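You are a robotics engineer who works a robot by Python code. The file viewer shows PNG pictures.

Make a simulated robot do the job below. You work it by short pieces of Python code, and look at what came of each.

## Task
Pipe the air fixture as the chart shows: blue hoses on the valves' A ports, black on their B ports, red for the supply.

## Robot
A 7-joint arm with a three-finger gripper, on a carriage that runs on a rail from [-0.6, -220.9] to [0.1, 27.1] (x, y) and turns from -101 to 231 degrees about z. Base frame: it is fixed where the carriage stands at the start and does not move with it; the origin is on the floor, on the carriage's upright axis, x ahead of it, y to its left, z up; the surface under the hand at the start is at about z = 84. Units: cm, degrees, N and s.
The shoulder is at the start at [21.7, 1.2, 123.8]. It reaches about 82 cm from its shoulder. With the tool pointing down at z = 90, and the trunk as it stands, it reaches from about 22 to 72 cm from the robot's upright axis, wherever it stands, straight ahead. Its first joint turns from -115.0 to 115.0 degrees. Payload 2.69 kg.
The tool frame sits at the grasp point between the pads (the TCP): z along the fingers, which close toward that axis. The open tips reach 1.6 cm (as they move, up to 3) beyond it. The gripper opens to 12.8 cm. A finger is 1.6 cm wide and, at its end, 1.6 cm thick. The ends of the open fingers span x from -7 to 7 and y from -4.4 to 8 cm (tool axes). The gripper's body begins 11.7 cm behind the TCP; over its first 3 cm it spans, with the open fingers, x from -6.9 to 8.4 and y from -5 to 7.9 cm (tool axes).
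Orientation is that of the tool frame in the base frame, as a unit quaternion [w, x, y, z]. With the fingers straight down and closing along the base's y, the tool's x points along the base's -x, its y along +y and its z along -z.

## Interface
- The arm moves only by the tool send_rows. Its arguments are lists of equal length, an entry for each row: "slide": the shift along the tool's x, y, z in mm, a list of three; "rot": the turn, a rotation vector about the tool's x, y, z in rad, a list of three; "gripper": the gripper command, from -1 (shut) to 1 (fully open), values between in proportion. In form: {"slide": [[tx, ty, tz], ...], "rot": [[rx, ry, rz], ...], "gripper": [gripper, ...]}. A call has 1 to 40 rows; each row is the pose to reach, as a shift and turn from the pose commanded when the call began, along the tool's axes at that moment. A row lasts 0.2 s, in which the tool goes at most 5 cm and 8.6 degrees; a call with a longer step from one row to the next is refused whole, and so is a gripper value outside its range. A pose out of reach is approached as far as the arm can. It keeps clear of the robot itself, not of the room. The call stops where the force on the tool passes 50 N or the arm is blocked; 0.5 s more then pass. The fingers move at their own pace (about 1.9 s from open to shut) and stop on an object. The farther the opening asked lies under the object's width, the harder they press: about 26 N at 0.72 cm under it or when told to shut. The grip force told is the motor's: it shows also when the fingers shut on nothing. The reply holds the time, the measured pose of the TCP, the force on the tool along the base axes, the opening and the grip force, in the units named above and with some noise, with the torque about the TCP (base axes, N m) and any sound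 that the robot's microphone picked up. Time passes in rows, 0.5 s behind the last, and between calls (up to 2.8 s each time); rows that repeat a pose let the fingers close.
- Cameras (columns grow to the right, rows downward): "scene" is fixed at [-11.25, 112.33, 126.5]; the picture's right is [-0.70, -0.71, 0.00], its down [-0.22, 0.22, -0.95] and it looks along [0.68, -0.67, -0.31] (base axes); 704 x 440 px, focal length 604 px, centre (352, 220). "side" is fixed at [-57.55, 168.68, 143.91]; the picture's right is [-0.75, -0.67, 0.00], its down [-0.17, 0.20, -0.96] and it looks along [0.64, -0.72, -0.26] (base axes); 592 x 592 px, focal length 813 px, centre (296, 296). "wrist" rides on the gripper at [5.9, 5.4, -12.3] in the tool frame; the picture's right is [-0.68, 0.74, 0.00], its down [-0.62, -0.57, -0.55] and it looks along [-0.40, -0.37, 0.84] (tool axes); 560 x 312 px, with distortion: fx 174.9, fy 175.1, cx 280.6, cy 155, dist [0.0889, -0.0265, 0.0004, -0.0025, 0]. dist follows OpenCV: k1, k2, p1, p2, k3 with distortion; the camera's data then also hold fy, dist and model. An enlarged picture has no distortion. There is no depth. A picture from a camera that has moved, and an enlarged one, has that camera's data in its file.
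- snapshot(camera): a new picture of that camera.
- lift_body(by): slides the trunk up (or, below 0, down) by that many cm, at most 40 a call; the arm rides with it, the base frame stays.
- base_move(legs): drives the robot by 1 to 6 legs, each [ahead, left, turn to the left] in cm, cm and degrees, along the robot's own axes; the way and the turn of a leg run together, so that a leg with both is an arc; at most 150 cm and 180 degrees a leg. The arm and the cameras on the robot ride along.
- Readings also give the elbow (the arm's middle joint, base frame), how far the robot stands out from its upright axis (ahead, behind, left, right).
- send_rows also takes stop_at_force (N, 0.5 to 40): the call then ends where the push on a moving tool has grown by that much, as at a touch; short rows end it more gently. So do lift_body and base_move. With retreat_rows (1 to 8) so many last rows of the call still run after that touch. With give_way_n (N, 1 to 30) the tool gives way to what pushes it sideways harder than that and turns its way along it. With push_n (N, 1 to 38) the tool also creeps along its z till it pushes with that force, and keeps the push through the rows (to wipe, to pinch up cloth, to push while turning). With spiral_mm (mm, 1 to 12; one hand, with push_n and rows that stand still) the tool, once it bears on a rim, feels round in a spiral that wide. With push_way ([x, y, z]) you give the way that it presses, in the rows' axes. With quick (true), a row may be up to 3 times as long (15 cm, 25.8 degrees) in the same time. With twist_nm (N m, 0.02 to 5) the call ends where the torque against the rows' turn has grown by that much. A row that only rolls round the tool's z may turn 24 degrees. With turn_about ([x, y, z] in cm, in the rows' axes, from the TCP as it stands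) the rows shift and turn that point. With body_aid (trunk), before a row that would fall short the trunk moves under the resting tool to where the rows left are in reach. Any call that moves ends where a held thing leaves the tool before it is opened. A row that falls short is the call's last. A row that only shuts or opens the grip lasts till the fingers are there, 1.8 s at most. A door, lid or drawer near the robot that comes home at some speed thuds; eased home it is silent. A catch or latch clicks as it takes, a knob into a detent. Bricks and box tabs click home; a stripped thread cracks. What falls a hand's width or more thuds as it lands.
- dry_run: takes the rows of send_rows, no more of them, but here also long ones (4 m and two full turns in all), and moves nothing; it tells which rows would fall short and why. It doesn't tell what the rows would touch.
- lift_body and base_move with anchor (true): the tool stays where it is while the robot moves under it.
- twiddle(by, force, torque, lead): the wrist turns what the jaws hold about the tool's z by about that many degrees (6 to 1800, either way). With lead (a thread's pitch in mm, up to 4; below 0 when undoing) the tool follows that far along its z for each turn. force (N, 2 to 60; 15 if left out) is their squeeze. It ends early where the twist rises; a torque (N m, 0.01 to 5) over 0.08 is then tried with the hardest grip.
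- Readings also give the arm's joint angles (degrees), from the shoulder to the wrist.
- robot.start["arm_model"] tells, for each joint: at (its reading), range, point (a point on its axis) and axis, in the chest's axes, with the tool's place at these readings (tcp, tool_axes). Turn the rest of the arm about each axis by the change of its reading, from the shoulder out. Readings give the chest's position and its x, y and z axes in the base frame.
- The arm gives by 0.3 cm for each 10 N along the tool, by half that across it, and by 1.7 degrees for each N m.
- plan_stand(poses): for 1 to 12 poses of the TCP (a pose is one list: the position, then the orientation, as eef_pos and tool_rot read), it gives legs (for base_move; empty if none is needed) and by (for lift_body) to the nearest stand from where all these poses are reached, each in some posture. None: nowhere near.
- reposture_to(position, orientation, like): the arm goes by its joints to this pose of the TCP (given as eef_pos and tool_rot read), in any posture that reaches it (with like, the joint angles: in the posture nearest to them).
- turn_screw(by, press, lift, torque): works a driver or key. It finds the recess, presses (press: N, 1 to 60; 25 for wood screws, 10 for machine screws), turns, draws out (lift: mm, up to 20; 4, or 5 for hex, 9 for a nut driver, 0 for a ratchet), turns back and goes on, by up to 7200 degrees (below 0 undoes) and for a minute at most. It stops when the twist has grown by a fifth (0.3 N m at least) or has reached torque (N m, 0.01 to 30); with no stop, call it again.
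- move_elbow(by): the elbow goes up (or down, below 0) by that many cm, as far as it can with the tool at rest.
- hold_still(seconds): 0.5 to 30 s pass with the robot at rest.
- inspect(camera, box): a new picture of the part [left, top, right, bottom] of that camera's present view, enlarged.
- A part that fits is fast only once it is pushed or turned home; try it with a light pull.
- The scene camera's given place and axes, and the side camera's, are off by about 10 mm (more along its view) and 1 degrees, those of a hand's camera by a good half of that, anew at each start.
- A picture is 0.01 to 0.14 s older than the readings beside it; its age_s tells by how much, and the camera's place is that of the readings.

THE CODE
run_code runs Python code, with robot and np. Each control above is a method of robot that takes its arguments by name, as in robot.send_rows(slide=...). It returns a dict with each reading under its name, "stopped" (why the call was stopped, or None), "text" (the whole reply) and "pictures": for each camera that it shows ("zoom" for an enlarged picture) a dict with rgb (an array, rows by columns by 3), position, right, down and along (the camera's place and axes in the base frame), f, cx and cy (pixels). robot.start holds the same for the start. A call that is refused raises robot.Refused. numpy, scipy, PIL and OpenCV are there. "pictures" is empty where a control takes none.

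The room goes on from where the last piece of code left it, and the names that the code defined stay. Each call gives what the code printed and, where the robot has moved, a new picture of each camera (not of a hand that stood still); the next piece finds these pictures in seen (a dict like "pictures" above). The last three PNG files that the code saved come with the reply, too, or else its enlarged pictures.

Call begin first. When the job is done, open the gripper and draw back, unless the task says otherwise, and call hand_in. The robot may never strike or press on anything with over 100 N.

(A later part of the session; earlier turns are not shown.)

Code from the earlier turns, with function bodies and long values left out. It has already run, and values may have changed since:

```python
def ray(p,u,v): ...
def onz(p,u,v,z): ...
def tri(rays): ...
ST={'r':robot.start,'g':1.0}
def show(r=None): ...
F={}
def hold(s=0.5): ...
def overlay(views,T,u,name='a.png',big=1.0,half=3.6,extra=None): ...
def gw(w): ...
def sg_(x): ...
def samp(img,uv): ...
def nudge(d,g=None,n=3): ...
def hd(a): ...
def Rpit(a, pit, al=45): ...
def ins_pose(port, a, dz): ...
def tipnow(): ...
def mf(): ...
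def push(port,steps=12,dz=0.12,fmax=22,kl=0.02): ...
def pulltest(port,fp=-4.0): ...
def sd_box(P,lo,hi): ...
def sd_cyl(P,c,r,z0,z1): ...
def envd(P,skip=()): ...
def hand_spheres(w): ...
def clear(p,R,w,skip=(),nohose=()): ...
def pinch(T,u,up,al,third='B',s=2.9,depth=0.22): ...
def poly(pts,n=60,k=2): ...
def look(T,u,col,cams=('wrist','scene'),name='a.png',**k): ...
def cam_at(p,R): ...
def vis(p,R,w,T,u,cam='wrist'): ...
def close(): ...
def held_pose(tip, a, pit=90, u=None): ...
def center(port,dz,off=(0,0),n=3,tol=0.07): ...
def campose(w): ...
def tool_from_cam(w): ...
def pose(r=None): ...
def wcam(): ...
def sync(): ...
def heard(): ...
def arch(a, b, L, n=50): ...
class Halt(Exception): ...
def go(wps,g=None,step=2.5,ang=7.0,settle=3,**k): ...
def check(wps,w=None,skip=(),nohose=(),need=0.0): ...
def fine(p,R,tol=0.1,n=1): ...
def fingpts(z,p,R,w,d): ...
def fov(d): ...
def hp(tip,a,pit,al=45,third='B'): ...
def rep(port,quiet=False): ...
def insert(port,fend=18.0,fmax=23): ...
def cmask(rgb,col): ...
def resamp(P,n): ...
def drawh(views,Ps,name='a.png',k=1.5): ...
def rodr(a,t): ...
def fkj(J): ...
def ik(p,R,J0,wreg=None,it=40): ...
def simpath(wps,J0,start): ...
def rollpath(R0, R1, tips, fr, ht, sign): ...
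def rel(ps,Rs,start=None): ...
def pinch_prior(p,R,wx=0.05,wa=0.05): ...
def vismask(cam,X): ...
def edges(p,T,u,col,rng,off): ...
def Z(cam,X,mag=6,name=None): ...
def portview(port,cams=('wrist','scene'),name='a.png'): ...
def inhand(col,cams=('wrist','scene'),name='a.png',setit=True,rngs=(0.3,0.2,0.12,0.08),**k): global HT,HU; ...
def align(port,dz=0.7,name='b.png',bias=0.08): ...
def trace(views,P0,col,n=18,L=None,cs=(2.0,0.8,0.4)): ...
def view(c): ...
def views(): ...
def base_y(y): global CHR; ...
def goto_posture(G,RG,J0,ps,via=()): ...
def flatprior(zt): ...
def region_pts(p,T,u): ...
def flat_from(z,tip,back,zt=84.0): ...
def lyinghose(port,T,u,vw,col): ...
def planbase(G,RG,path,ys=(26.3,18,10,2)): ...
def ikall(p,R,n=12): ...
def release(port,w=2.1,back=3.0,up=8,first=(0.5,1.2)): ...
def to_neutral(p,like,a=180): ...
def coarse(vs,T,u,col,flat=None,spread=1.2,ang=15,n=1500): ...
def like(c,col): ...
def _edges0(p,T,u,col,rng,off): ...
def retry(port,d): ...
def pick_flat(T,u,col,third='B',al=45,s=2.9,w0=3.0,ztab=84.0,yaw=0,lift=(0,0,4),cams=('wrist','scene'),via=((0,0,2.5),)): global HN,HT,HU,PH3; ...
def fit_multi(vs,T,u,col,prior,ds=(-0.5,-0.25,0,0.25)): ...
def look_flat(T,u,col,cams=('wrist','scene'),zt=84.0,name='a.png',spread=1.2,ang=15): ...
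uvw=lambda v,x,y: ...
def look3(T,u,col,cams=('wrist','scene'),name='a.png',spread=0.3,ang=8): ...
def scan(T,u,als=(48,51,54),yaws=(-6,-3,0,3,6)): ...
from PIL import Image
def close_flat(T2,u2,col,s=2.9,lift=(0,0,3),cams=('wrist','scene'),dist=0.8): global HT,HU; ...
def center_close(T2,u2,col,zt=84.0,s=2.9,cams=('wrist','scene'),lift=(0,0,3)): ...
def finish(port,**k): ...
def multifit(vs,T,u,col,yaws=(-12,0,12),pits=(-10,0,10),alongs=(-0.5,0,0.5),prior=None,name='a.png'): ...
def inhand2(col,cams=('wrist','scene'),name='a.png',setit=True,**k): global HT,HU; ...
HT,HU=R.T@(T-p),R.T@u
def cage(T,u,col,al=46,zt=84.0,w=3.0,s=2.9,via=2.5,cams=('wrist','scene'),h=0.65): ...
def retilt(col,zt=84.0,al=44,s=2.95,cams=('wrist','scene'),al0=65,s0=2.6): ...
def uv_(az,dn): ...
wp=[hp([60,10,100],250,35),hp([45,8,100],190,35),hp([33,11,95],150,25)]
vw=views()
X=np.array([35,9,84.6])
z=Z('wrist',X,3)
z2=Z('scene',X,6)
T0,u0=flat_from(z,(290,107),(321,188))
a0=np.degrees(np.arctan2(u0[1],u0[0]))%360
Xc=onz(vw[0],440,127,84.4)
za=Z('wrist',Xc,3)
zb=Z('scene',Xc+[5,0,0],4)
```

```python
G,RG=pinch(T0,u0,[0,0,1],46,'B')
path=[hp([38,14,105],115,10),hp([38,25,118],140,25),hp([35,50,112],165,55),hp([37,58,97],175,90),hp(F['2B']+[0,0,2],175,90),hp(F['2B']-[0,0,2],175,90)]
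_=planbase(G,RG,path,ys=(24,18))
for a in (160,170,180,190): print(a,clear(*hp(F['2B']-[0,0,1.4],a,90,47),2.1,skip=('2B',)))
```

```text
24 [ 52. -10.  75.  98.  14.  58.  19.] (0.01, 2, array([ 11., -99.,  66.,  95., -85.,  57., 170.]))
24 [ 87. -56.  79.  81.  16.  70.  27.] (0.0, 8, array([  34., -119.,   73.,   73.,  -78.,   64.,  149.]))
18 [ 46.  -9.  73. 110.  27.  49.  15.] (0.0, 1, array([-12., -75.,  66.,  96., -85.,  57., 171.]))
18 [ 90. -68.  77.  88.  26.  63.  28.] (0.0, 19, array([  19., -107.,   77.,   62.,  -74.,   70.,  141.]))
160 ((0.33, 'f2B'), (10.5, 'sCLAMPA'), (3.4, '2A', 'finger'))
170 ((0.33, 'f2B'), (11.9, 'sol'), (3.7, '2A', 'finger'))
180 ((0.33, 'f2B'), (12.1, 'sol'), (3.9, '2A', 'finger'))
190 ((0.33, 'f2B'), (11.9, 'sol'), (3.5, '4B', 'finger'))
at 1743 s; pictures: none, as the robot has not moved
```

```python
base_y(22);hold();sync()
wp=[hp([36,18,96],125,18),hp(T0+[0,0,8],a0,15)];print(simpath(wp+[(G,RG)],ST['r']['joint angles'],pose()));check(wp+[(G+[0,0,0.6],RG)],3.0)
go(wp,step=2,ang=6,stop_at_force=6);hold()
T,u,vs=look_flat(T0,u0,'black',spread=0.5,ang=8)
T2,u2=cage(T,u,'black',al=47,w=2.7,s=2.8)
```

```text
base [0.14, 21.99, 0.5] None
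(0.0, 3, array([ 42.,   3.,  74., 103.,  15.,  55.,  18.]))
path clear [(0.34, 'table'), (7.5, 'table'), (14.6, '1A', 'finger')] | every row is in reach
coarse 0.53
tip [35.57 11.25 84.68] u [-0.26  0.97  0.03] {'inl': [46, 33], 'off': [[-0.0, -0.01]]}
path clear [(0.45, 'table'), (7.8, 'table'), (27.6, '1A', 'finger')] | every row is in reach
66 [35.57 11.22 84.63] [-0.21  0.98 -0.01] {'inl': [27, 39], 'off': [[-0.06, -0.02]]} pinch frame [ 0.04 -1.36  3.36] [-0.05  0.73  0.68]
66 [35.56 11.21 84.63] [-0.22  0.98 -0.01] {'inl': [28, 38], 'off': [[-0.07, -0.02]]} pinch frame [ 0.04 -1.36  3.36] [-0.05  0.73  0.68]
64 [35.57 11.22 84.63] [-0.21  0.98 -0.01] {'inl': [26, 38], 'off': [[-0.06, -0.02]]} pinch frame [ 0.05 -1.36  3.36] [-0.05  0.73  0.68]
at 1759 s; pictures: scene, wrist, side, a.png, b.png
```

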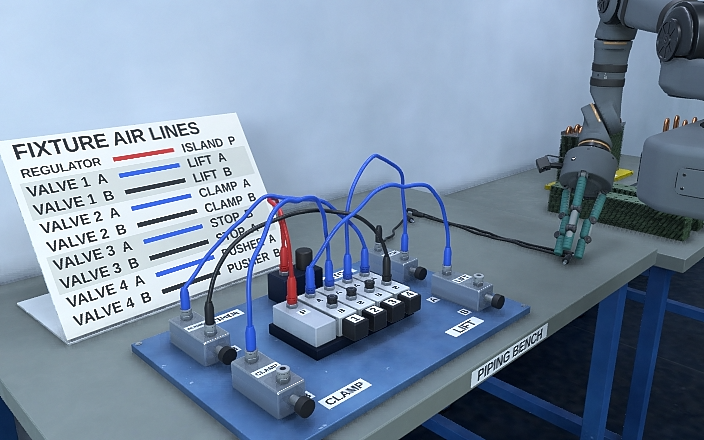

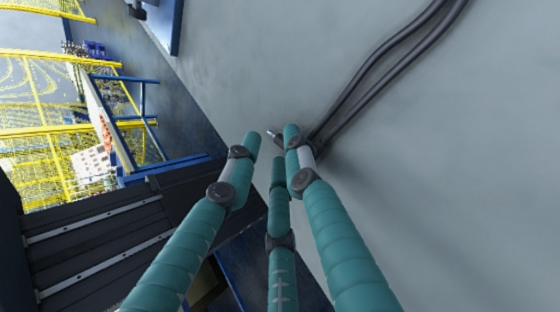

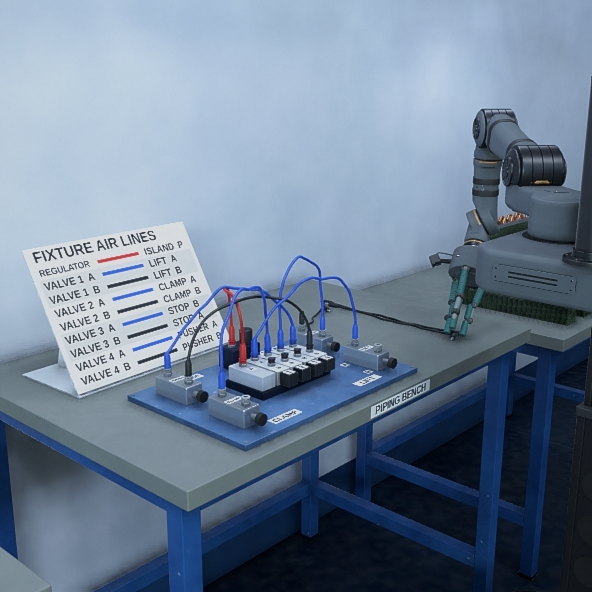

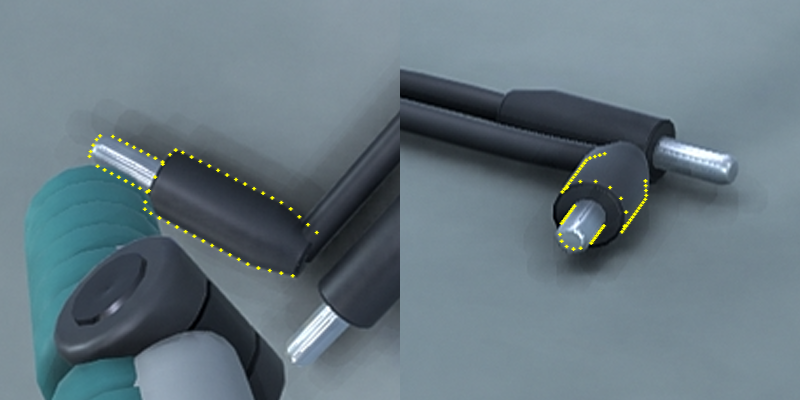

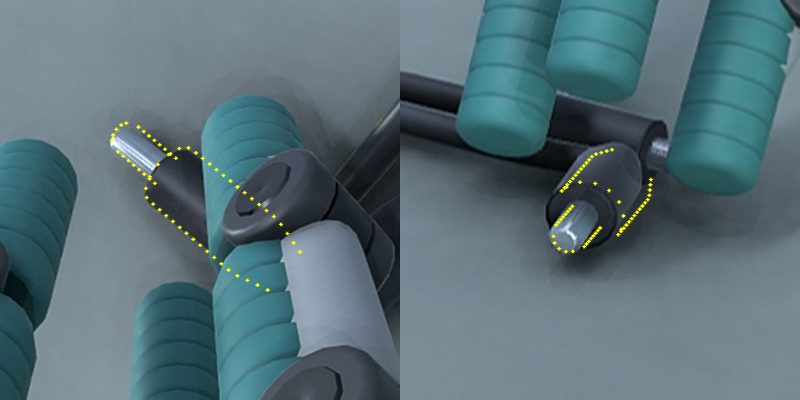

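```python
im=center_close(T2,u,'black',s=2.85,lift=(0,1,4))
wp=[held_pose([40,17,100],120,5),held_pose([44,20,112],145,15),held_pose([42,22,124],165,20)]
print(simpath(wp,ST['r']['joint angles'],pose()));check(wp,1.6)
go(wp,step=1.0,ang=4,stop_at_force=5);hold(2);show()
```

```text
centre by [0.09 0.08 0.  ] height 0.9163794456712395
touch [36.71  7.35 87.21] [-0.43 -0.48  2.86]
t 1765.3 p [36.8   7.33 87.3 ] z [-0.17  0.66 -0.73] y [ 0.93 -0.13 -0.34] F [0.4, 0.3, 0.6] T [0.01, -0.01, -0.03] w 1.63 ff 26.4 J [40.2, 4.8, 71.3, 106.0, 15.4, 53.0, 17.4] stop None {}
tip [35.7  12.4  88.83] u [-0.26  0.96  0.12] {'inl': [14, 40], 'off': [[-0.04, 0.0]]} | pinch pt [-0.01 -0.86  2.81] u [0.   0.8  0.59] angle 53.6 moved [ 0.28 -0.15 -0.07]
(0.0, 26, array([ 18., -22.,   9.,  87., -38., 124.,   6.]))
path clear [(4.78, 'table'), (12.1, 'table'), (22.6, '3A', 'finger')] | every row is in reach
t 1787.6 p [ 44.59  21.38 127.79] z [-0.28  0.07 -0.96] y [ 0.69  0.71 -0.15] F [0.1, -0.3, -0.7] T [-0.03, -0.01, 0.03] w 1.63 ff 25.6 J [17.2, -20.5, 8.9, 84.9, -40.5, 128.0, 3.3] stop None {}
at 1788 s; pictures: scene, wrist, side, a.png
```

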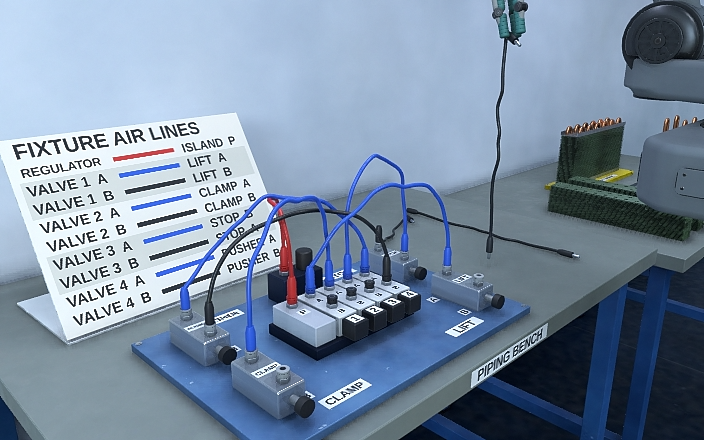

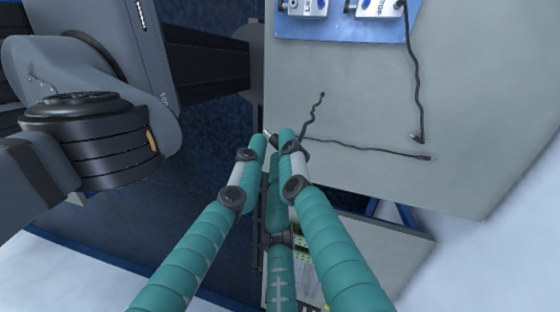

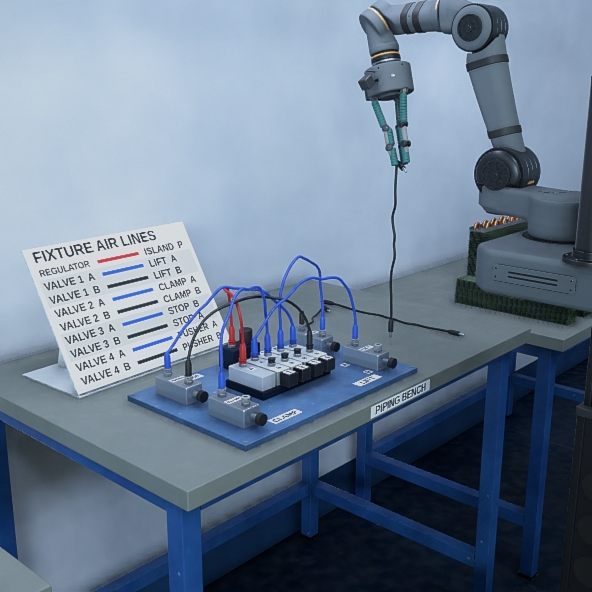

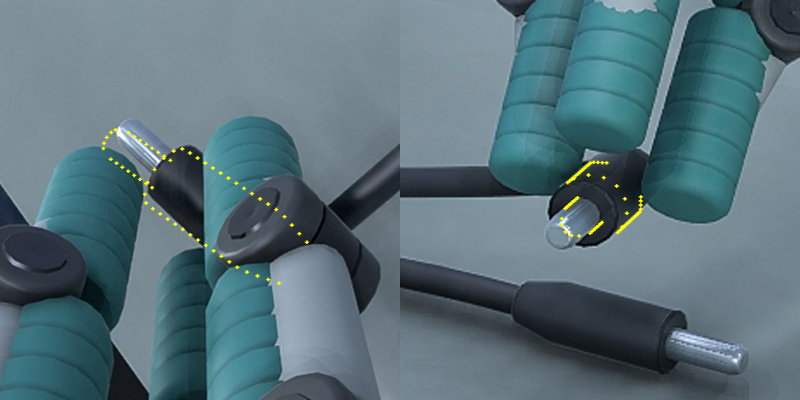

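```python
wp=[held_pose([34,22,124],210,25)];print(simpath(wp,ST['r']['joint angles'],pose()));check(wp,1.6)
go(wp,step=0.7,ang=3,stop_at_force=5);hold(2)
def inhand3(col,cams=('wrist','scene','side'),name='a.png',yaws=(-8,0),pits=(-6,0),alongs=(0,)):
    global HT,HU
    sync();T,u=tipnow();vs=[Z(c,T-2.2*u,4 if c=='wrist' else 6) for c in cams];p,R=pose();T,u=tipnow()
    T,u=multifit(vs,T,u,col,prior=pinch_prior(p,R,0.1,0.25),yaws=yaws,pits=pits,alongs=alongs,name=name);ht,hu=R.T@(T-p),R.T@u
    print('angle',round(np.degrees(np.arctan2(np.hypot(hu[0],hu[1]),hu[2])),1),'moved',ht-HT);ST['oldH']=(HT,HU);HT,HU=ht,hu
inhand3('black',yaws=(-12,-6,0))
```

```text
(0.0, 6, array([ 15., -37., -12., 108., -41., 117., -17.]))
path clear [(34.57, 'sLIFTA'), (42.4, 'wall'), (27.4, '3A', 'finger')] | every row is in reach
129 [ 34.04  22.11 123.83] [-0.77 -0.35 -0.53] {'inl': [36, 49, 44], 'off': [[-0.06, 0.0], [-0.04, -0.01]]} pinch frame [-0.01 -0.82  2.72] [-0.07  0.73  0.68]
129 [ 34.04  22.11 123.83] [-0.77 -0.35 -0.53] {'inl': [36, 49, 44], 'off': [[-0.06, 0.0], [-0.04, -0.01]]} pinch frame [-0.01 -0.82  2.72] [-0.07  0.73  0.68]
129 [ 34.04  22.11 123.83] [-0.77 -0.35 -0.53] {'inl': [36, 49, 44], 'off': [[-0.06, 0.01], [-0.04, -0.01]]} pinch frame [-0.01 -0.82  2.72] [-0.07  0.73  0.68]
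angle 46.8 moved [-0.06  0.28  0.17]
at 1794 s; pictures: scene, wrist, side, a.png
```

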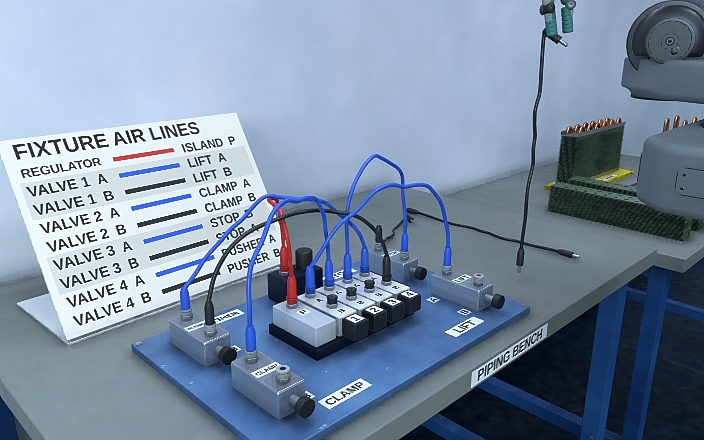

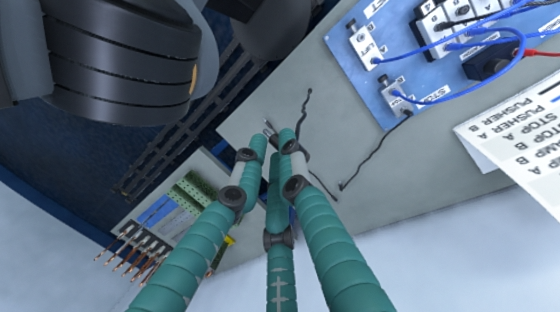

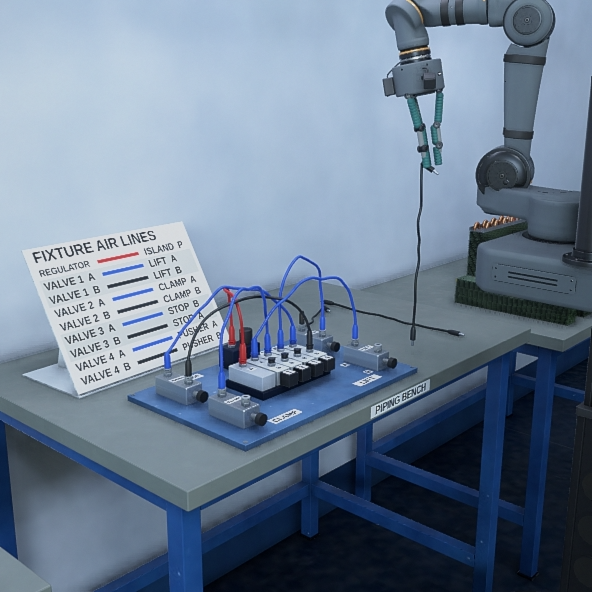

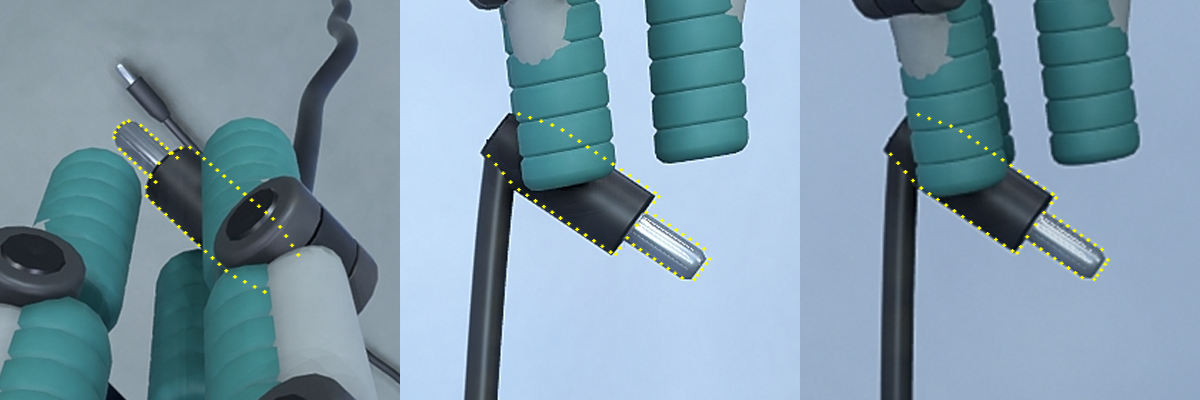

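```python
wp=[held_pose([31,15,124],210,25),held_pose([31,16,122],210,25),held_pose([32,27,120],200,35),held_pose([35,40,112],190,50),held_pose([37,50,102],182,70),held_pose([39,57,95],175,90)]
print(simpath(wp,ST['r']['joint angles'],pose()));check(wp+[held_pose(F['2B']+[0,0,1.8],175),held_pose(F['2B']-[0,0,2],175)],1.6,need=-1)
go(wp[:4],step=0.8,ang=3,stop_at_force=5);hold(0.5);show()
```

```text
(0.01, 1, array([-21., -76.,  54., 111., -75.,  63., 169.]))
path clear [(-0.03, 'island'), (10.7, 'fCLAMPB'), (2.5, '1A', 'finger')] | every row is in reach
t 1810.0 p [ 35.64  40.55 116.7 ] z [ 0.13 -0.08 -0.99] y [ 0.35  0.94 -0.03] F [-0.8, -0.3, -0.2] T [0.0, 0.04, -0.02] w 1.62 ff 25.6 J [3.3, -67.7, -2.3, 124.1, -29.7, 70.4, 70.8] stop None {}
at 1810 s; pictures: scene, wrist, side
```

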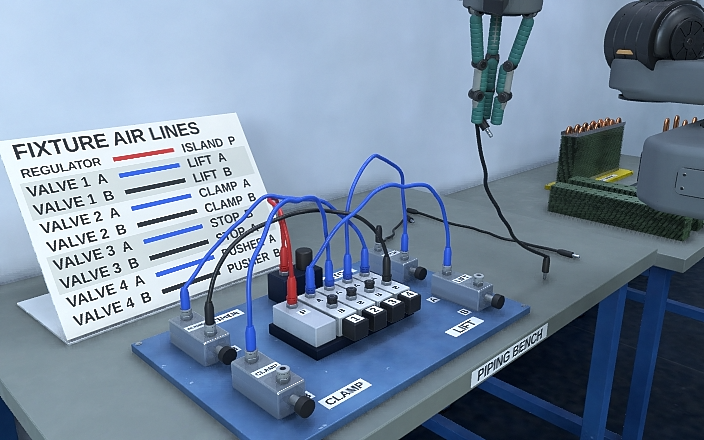

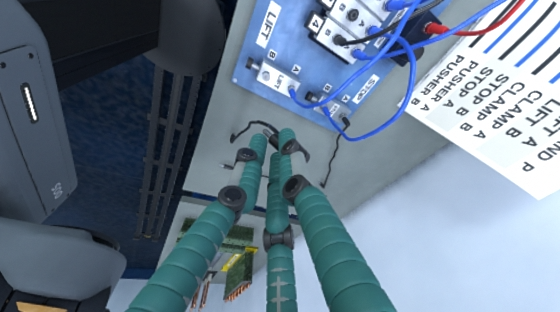

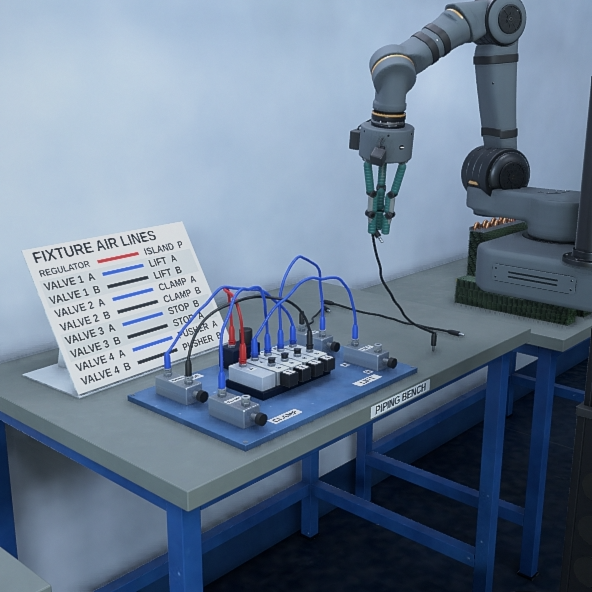

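```python
sync();go(wp[4:],step=0.7,ang=3,stop_at_force=5);hold(0.5);show();vw=views()
za=Z('scene',np.array([38,40,90.]),3);Image.fromarray(za['rgb']).save('a.png');Image.fromarray(vw[0]['rgb']).resize((1120,624)).save('b.png')
```

```text
t 1821.0 p [36.74 57.49 99.23] z [ 0.71 -0.17 -0.68] y [0.49 0.82 0.3 ] F [-0.2, -1.0, 0.4] T [0.01, 0.02, 0.0] w 1.62 ff 25.1 J [-14.2, -82.3, 53.8, 105.9, -73.1, 66.1, 163.1] stop None {}
at 1821 s; pictures: scene, wrist, side, a.png, b.png
```

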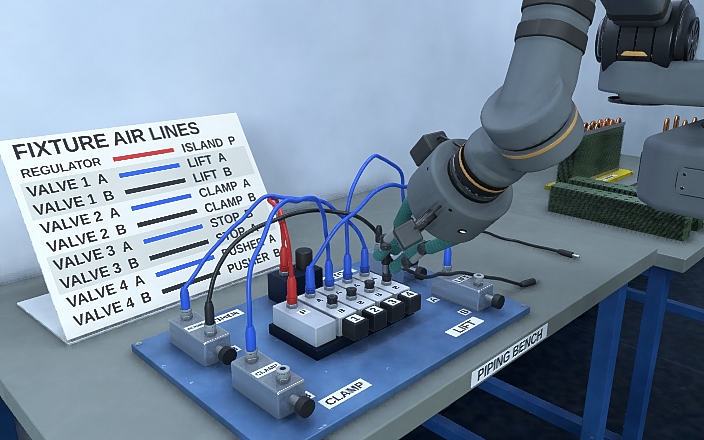

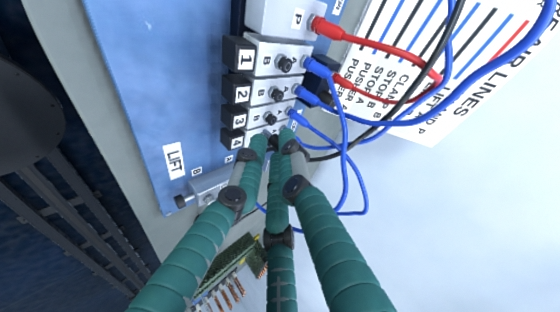

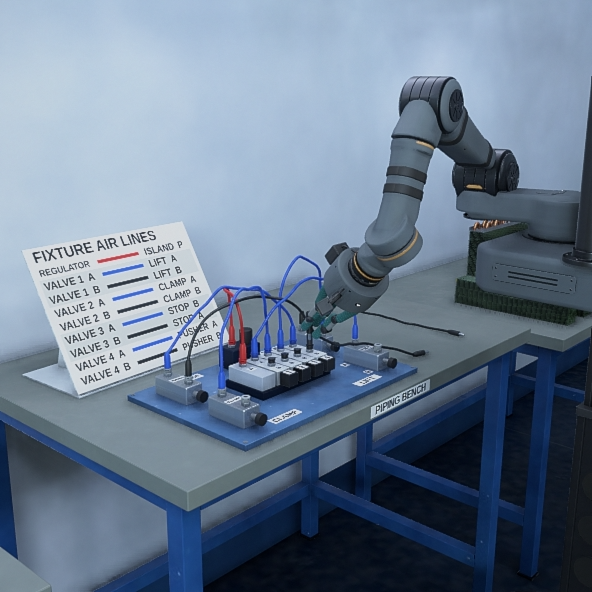

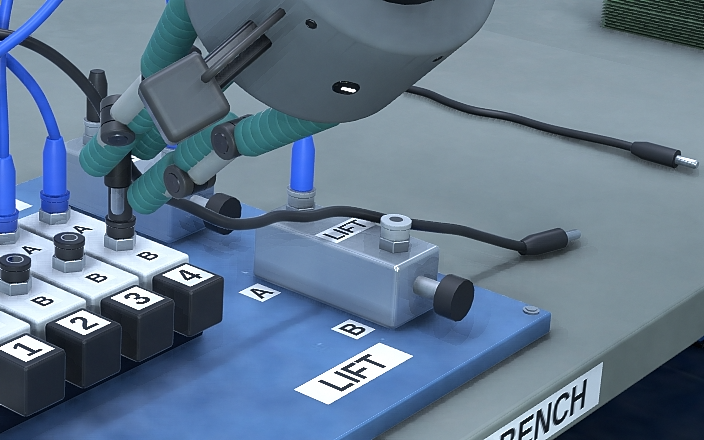

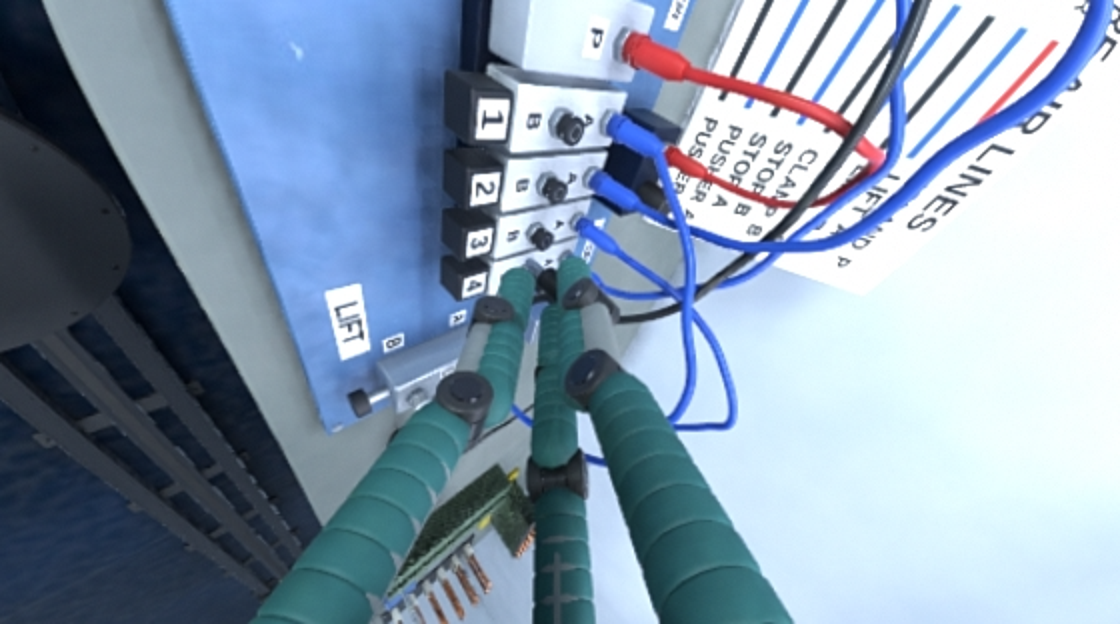

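```python
ST['r']=robot.move_elbow(by=-3);hold();sync()
wp=[held_pose(F['2B']+[0,0,1.7],175,90)];check(wp+[held_pose(F['2B']-[0,0,2],175)],1.6,need=-1)
go(wp,step=0.5,ang=4,stop_at_force=4);hold();show()
im=inhand('black',cams=('wrist',),setit=False,rngs=(0.15,0.1,0.08),name='c.png')
align('2B');snap=insert('2B');_=portview('2B')
```

```text
path clear [(-0.03, 'island'), (10.7, 'fCLAMPB'), (2.5, '1A', 'finger')] | every row is in reach
t 1826.6 p [42.04 58.25 97.02] z [ 0.71 -0.17 -0.68] y [0.48 0.82 0.3 ] F [0.0, -0.9, 1.2] T [0.0, 0.01, -0.03] w 1.62 ff 25.7 J [-8.0, -80.5, 57.7, 98.3, -77.1, 65.6, 157.5] stop None {}
tip [44.55 57.71 92.79] u [-0.02 -0.02 -1.  ] {'inl': [29], 'off': []} | pinch pt [-0.01 -0.84  2.79] u [-0.05  0.74  0.67] angle 47.9 moved [-0.01 -0.08  0.03]
hole off [-0.11  0.24  0.  ] 23.0 True correct by [-0.1   0.07  0.  ] dz 0.69
hole off [-0.1   0.03  0.  ] 37.7 True correct by [ 0.08 -0.06  0.  ] dz 0.8
hole off [-0.05  0.07  0.  ] 46.6 True correct by [-0.05  0.05  0.  ] dz 0.76
  d 0.43 xy 0.01 0.16 F 0.5 -0.1 2.3 w 1.62  
  d 0.37 xy 0.12 -0.02 F 1.1 0.4 5.6 w 1.62  
  d 0.73 xy 0.03 0.12 F 2.2 1.0 4.6 w 1.62  
  d 0.90 xy -0.00 -0.01 F 0.2 0.4 7.3 w 1.62  
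  d 0.76 xy -0.01 -0.01 F 0.4 0.7 10.2 w 1.62  
  d 0.92 xy -0.04 0.25 F -0.3 0.3 13.8 w 1.62  
  d 0.95 xy -0.05 0.26 F 0.6 1.1 14.7 w 1.62  
  d 1.34 xy 0.09 0.17 F 0.9 1.0 12.7 w 1.62 ['heard: snap'] 
  d 1.48 xy 0.15 0.11 F -0.8 0.2 13.0 w 1.62  
  d 1.49 xy 0.15 0.12 F -0.4 -0.1 17.5 w 1.62  
  d 1.50 xy 0.15 0.11 F -0.1 -0.2 20.3 w 1.62  
  d 1.49 xy 0.07 0.12 F -0.1 -0.2 20.3 w 1.62  
SNAP True
tip-port [ 0.07  0.12 -1.49] u [ 0.02  0.   -1.  ]
at 1847 s; pictures: scene, wrist, side, c.png, b.png, a.png
```

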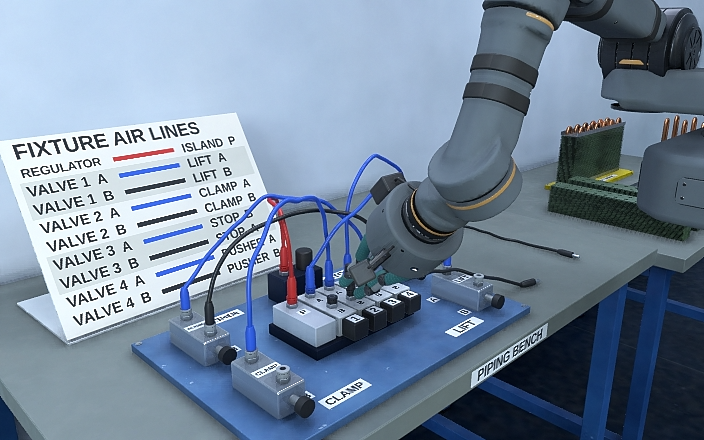

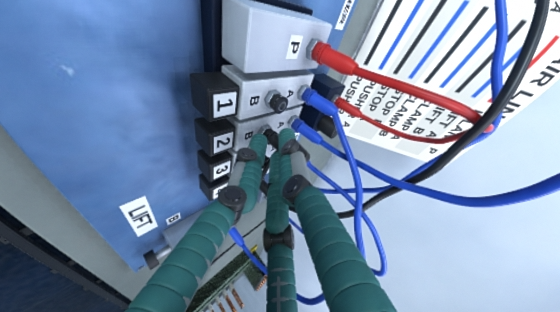

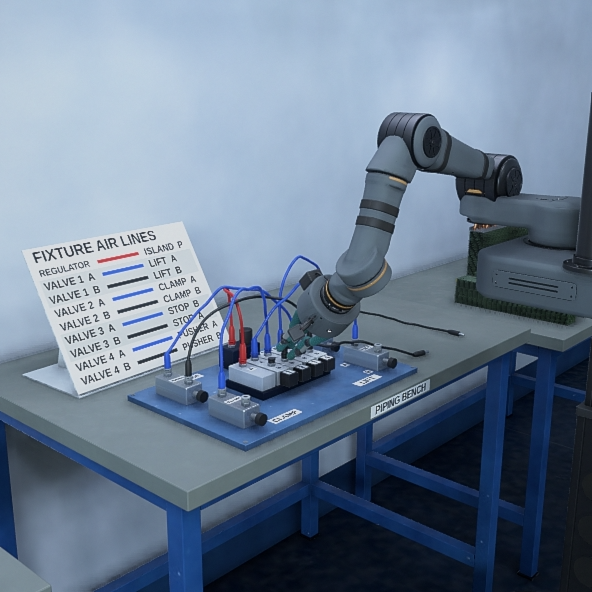

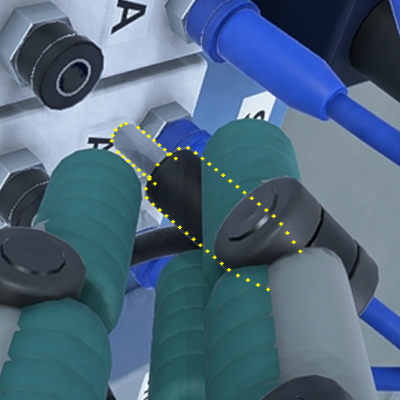

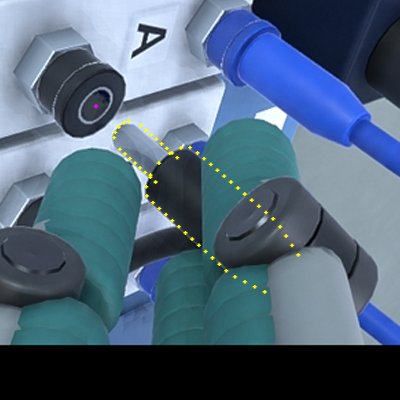

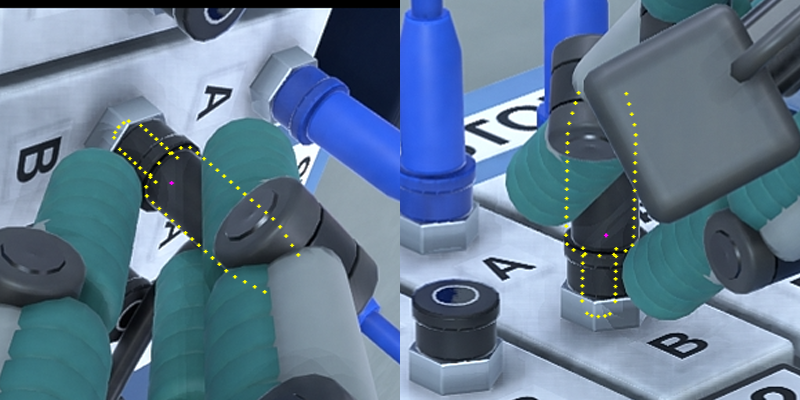

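```python
if finish('2B',back=6,up=6,first=(1.0,1.2)):
    wp=[hp([33,48,104],190,55),hp([31,30,101],220,30),hp([31,21,93],235,15)]
    print(simpath(wp,ST['r']['joint angles'],pose()));check(wp,3.0)
    go(wp,g=gw(3.0),step=2,ang=6,stop_at_force=6);hold();vw=views();show()
    X=np.array([33,24,84.6]);zs=[Z(c,X,3 if c=='wrist' else 6) for c in ('wrist','scene')];_=overlay(zs,X+[0,-2,0],np.array([0,-1,0.]),'b.png',half=7)
    za=Z('scene',np.array([40,44,90.]),3);Image.fromarray(za['rgb']).save('a.png')
```

```text
d 1.49 xy 0.15 0.12 F -0.5 -0.3 10.4 w 1.62  
  d 1.45 xy 0.12 0.09 F -2.5 -0.3 -0.2 w 1.62  
  d 1.44 xy 0.13 0.08 F -1.5 -0.3 -4.2 w 1.62  
path clear [(0.9, 'island'), (11.7, 'fCLAMPB'), (4.1, '1A', 'finger')] | every row is in reach
t 1857.7 p [ 35.08  60.19 103.46] z [ 0.71 -0.17 -0.69] y [0.49 0.82 0.3 ] F [-0.4, 0.5, -0.2] T [0.04, 0.01, 0.01] w 2.08 ff 0.0 J [-15.2, -83.1, 47.9, 99.2, -69.6, 76.5, 148.9] stop None {}
(0.01, 14, array([ 23., -66.,  45., 130., -21.,  40.,  18.]))
path clear [(9.07, 'table'), (11.1, 'sLIFTA'), (6.5, '1A', 'body')] | every row is in reach
t 1875.8 p [32.95 23.93 96.48] z [-0.29 -0.41 -0.87] y [-0.46  0.85 -0.25] F [-0.7, 0.1, -0.6] T [0.0, 0.01, -0.03] w 2.96 ff 0.2 J [23.7, -67.1, 40.5, 130.7, -20.5, 44.7, 15.6] stop None {}
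at 1876 s; pictures: scene, wrist, side, b.png, a.png
```

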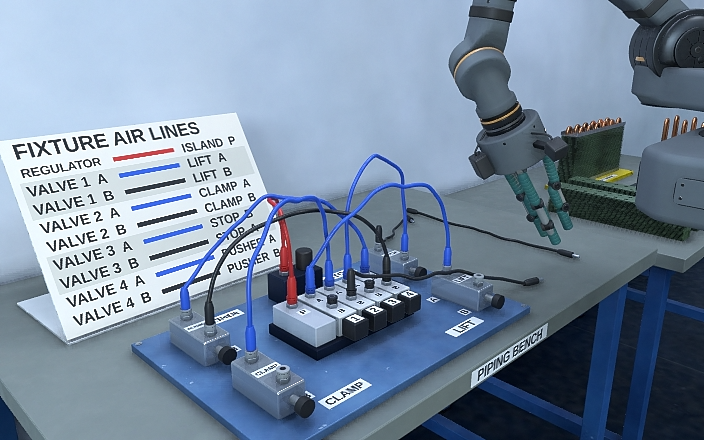

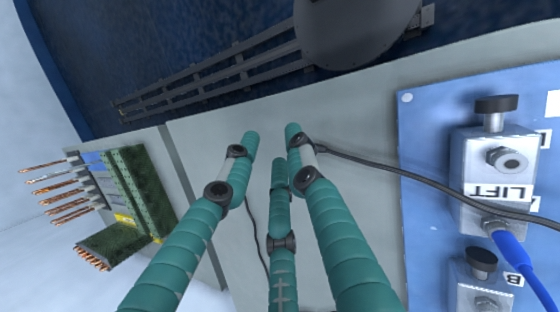

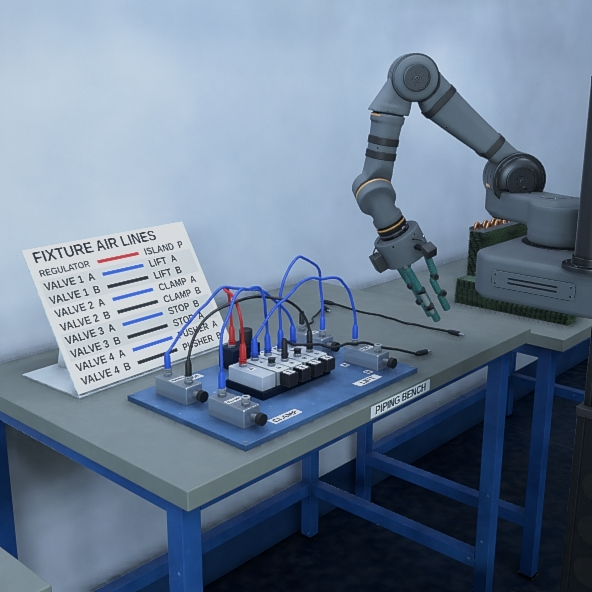

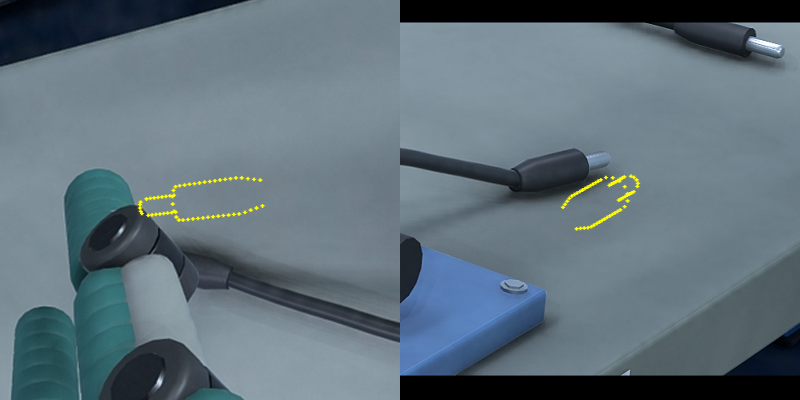

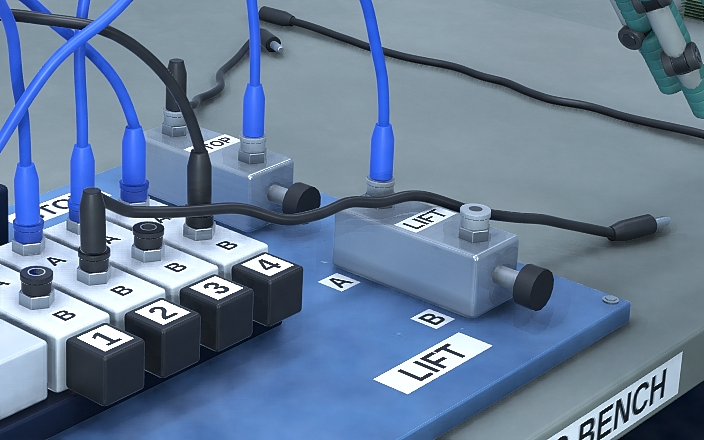

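```python
T0,u0=flat_from(vw[1],(541.5,280.3),(521,285));print(T0,u0);a0=np.degrees(np.arctan2(u0[1],u0[0]))%360;print(a0)
wp=[hp(T0+[0.5,-1,7],a0,18)];check(wp,3.0);go(wp,step=1.5,ang=5,stop_at_force=6);hold()
T,u,vs=look_flat(T0,u0,'black',spread=0.8,ang=12)
for al in (44,47,50,53):
    G,RG=pinch(T,u,[0,0,1],al,'B');print(al,clear(G+[0,0,0.6],RG,3.0),clear(G,RG,1.6))
for a in (150,160,170,180,200,220):
    p,R=hp(F['CLAMPB']-[0,0,1.5],a,90,50);print(a,clear(p,R,2.1,skip=('CLAMPB',)),len(ikall(p,R)))
```

```text
len 4.57
[34.6  21.37 84.6 ] [-0.31 -0.95  0.  ]
251.76474515655207
path clear [(7.86, 'table'), (10.6, 'sLIFTA'), (6.2, '1A', 'body')] | every row is in reach
coarse 0.71
tip [34.62 20.67 84.57] u [-0.28 -0.96 -0.01] {'inl': [46, 53], 'off': [[-0.12, -0.05]]}
44 ((0.33, 'table'), (1.1, 'fLIFTB'), (-1.7, '1A', 'body')) ((-0.02, 'table'), (0.6, 'fLIFTB'), (-2.2, '1A', 'body'))
47 ((0.37, 'table'), (1.7, 'sLIFTA'), (-0.4, '1A', 'body')) ((0.0, 'table'), (1.3, 'fLIFTB'), (-0.8, '1A', 'body'))
50 ((0.4, 'table'), (2.1, 'sLIFTA'), (0.9, '1A', 'body')) ((0.02, 'table'), (2.0, 'sLIFTA'), (0.6, '1A', 'body'))
53 ((0.44, 'table'), (2.6, 'sLIFTA'), (2.2, '1A', 'body')) ((0.05, 'table'), (2.4, 'sLIFTA'), (1.9, '1A', 'body'))
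150 ((0.2, 'CLAMP'), (13.2, 'CLAMProd'), (4.5, '2A', 'finger')) 0
160 ((0.25, 'fCLAMPB'), (13.1, 'CLAMProd'), (4.8, '2A', 'finger')) 3
170 ((0.25, 'fCLAMPB'), (13.0, 'CLAMProd'), (5.1, '2A', 'finger')) 5
180 ((0.25, 'fCLAMPB'), (13.1, 'CLAMProd'), (5.3, '2A', 'finger')) 5
200 ((0.25, 'fCLAMPB'), (13.1, 'CLAMProd'), (4.8, '2A', 'finger')) 4
220 ((0.19, 'CLAMP'), (12.7, 'plate'), (4.3, '2A', 'finger')) 7
at 1878 s; pictures: scene, wrist, side, a.png
```

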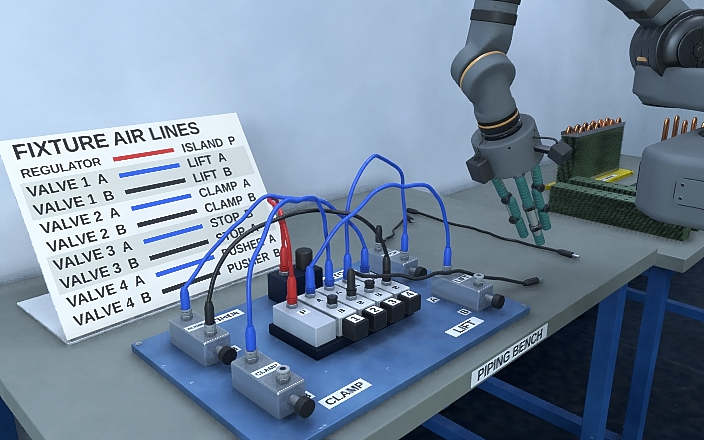

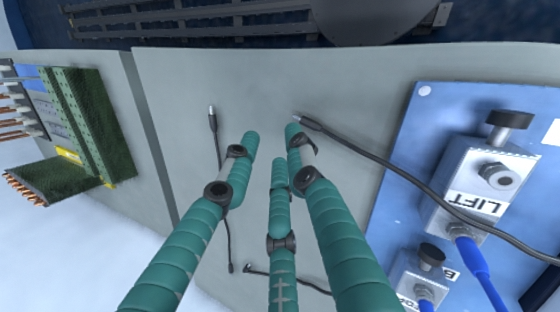

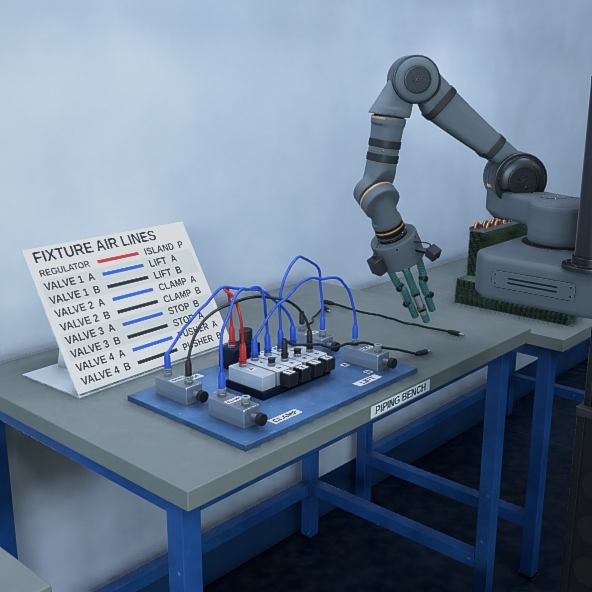

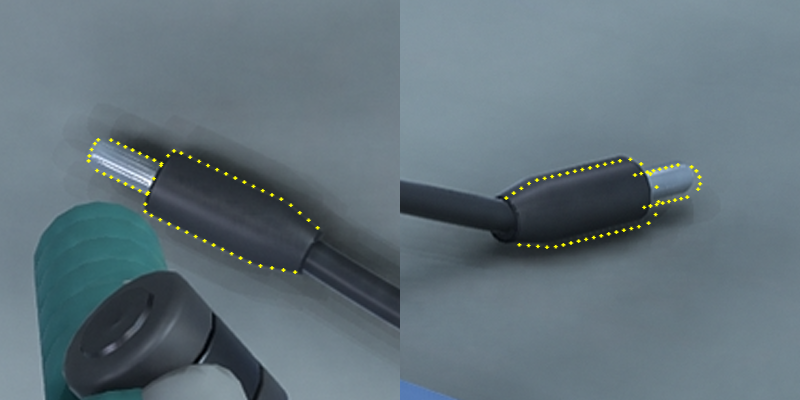

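```python
T2,u2=cage(T,u,'black',al=50,w=2.7,s=2.95)
if np.linalg.norm((T2-T)[:2])<0.45 and u2@u>0.99: im=center_close(T2,u2,'black',s=2.95,lift=(0,0,4))
```

```text
path clear [(0.49, 'table'), (2.0, 'sLIFTA'), (0.6, '1A', 'body')] | every row is in reach
53 [34.66 20.58 84.57] [-0.29 -0.96 -0.01] {'inl': [35, 18], 'off': [[-0.09, -0.02]]} pinch frame [ 0.05 -1.13  3.29] [-0.01  0.76  0.65]
52 [34.67 20.58 84.56] [-0.28 -0.96 -0.01] {'inl': [34, 18], 'off': [[-0.08, -0.02]]} pinch frame [ 0.05 -1.13  3.29] [-0.    0.76  0.65]
52 [34.67 20.58 84.56] [-0.28 -0.96 -0.01] {'inl': [34, 18], 'off': [[-0.08, -0.02]]} pinch frame [ 0.05 -1.13  3.29] [-0.    0.76  0.65]
centre by [ 0.03 -0.05  0.  ] height 0.6615194099907171
touch [35.97 24.4  87.2 ] [0.29 0.   3.05]
t 1888.7 p [35.95 24.63 87.12] z [-0.18 -0.62 -0.77] y [-0.72  0.61 -0.32] F [-0.8, 0.5, 0.1] T [-0.04, 0.0, -0.01] w 1.65 ff 25.8 J [14.8, -64.9, 66.4, 114.3, -35.5, 45.8, 18.5] stop None {}
tip [34.79 20.5  88.54] u [-0.28 -0.96 -0.01] {'inl': [28, 27], 'off': [[-0.04, 0.02]]} | pinch pt [ 0.   -0.71  2.8 ] u [0.   0.76 0.65] angle 49.6 moved [ 0.04 -0.07 -0.  ]
at 1891 s; pictures: scene, wrist, side, b.png, a.png
```

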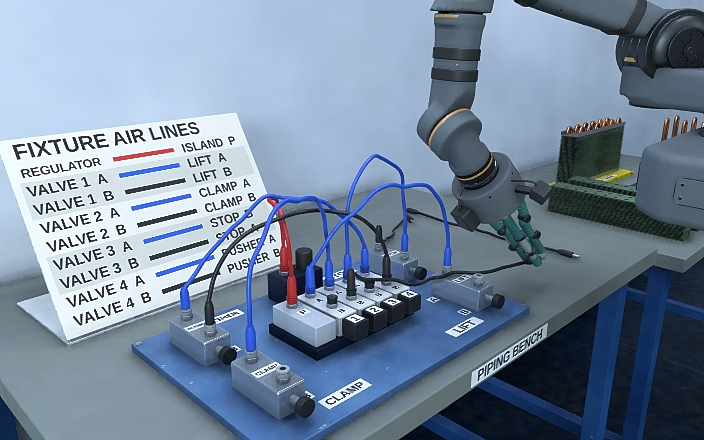

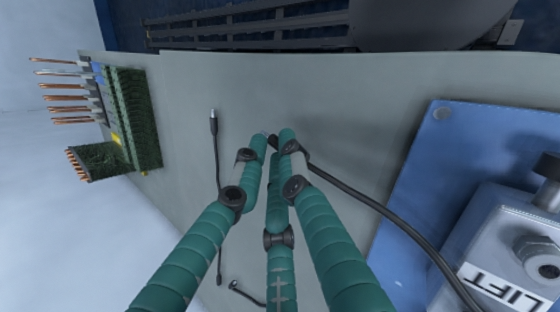

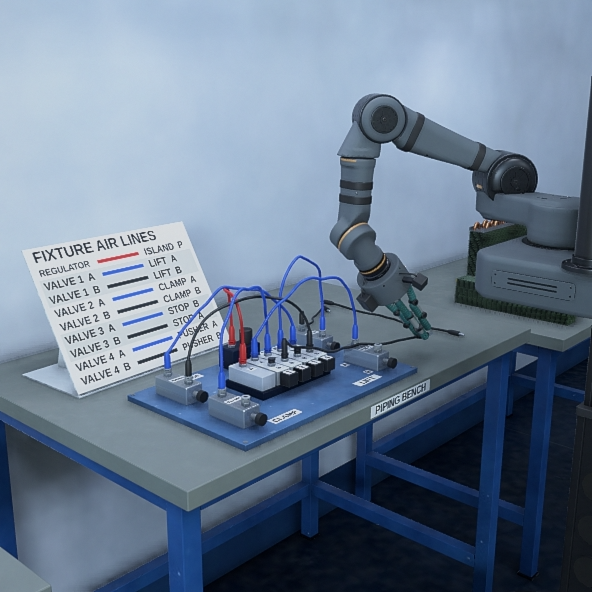

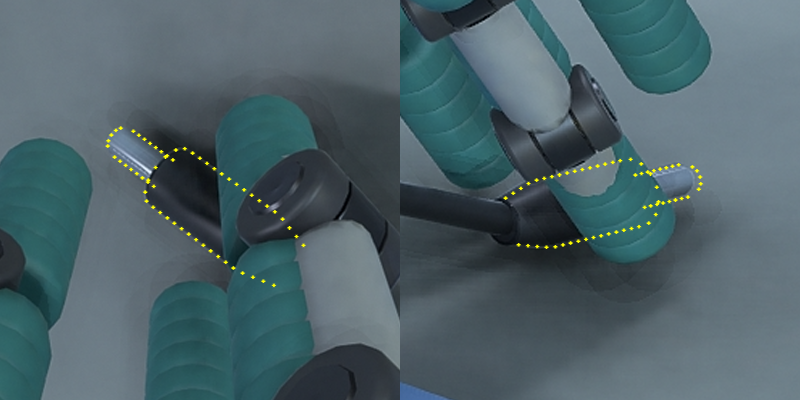

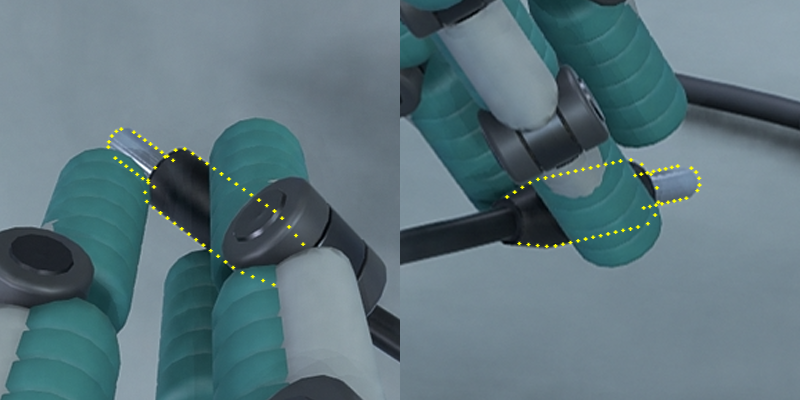

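```python
wp=[held_pose([33.5,23,99],250,10),held_pose([31,33,110.5],235,35),held_pose([29.5,51,116.5],205,55),held_pose([29,68,110],185,76)]
wp2=[held_pose([27,75,100],175,88),held_pose([31,77,95.5],172,90),held_pose(F['CLAMPB']+[0,0,2.2],172,90)]
print(simpath(wp+wp2,ST['r']['joint angles'],pose()));check(wp+wp2+[held_pose(F['CLAMPB']-[0,0,2],172,90)],1.6,need=-1)
go(wp[:2],step=1.2,ang=4,stop_at_force=5);hold();inhand3('black',yaws=(0,),pits=(0,-5))
sync();go(wp[2:],step=1.2,ang=4,stop_at_force=5);hold();show()
```

```text
(0.01, 12, array([-48., -47.,  74.,  65., -76.,  80., 144.]))
path clear [(0.09, 'CLAMP'), (4.7, 'sLIFTA'), (2.1, '1A', 'body')] | every row is in reach
121 [ 30.96  33.08 110.71] [-0.48 -0.67 -0.56] {'inl': [28, 46, 47], 'off': [[-0.0, 0.03], [0.0, 0.01]]} pinch frame [ 0.07 -0.72  2.93] [-0.01  0.77  0.64]
121 [ 30.96  33.08 110.71] [-0.48 -0.67 -0.56] {'inl': [28, 46, 47], 'off': [[-0.0, 0.03], [0.0, 0.01]]} pinch frame [ 0.07 -0.72  2.93] [-0.01  0.77  0.64]
angle 50.2 moved [-0.   -0.04  0.11]
t 1918.3 p [ 27.51  67.69 114.38] z [ 0.58  0.06 -0.81] y [0.32 0.9  0.3 ] F [-1.0, 0.0, 0.1] T [0.0, 0.01, 0.0] w 1.65 ff 25.5 J [-31.1, -71.1, 26.5, 99.5, -61.3, 76.6, 126.9] stop None {}
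at 1918 s; pictures: scene, wrist, side, a.png
```

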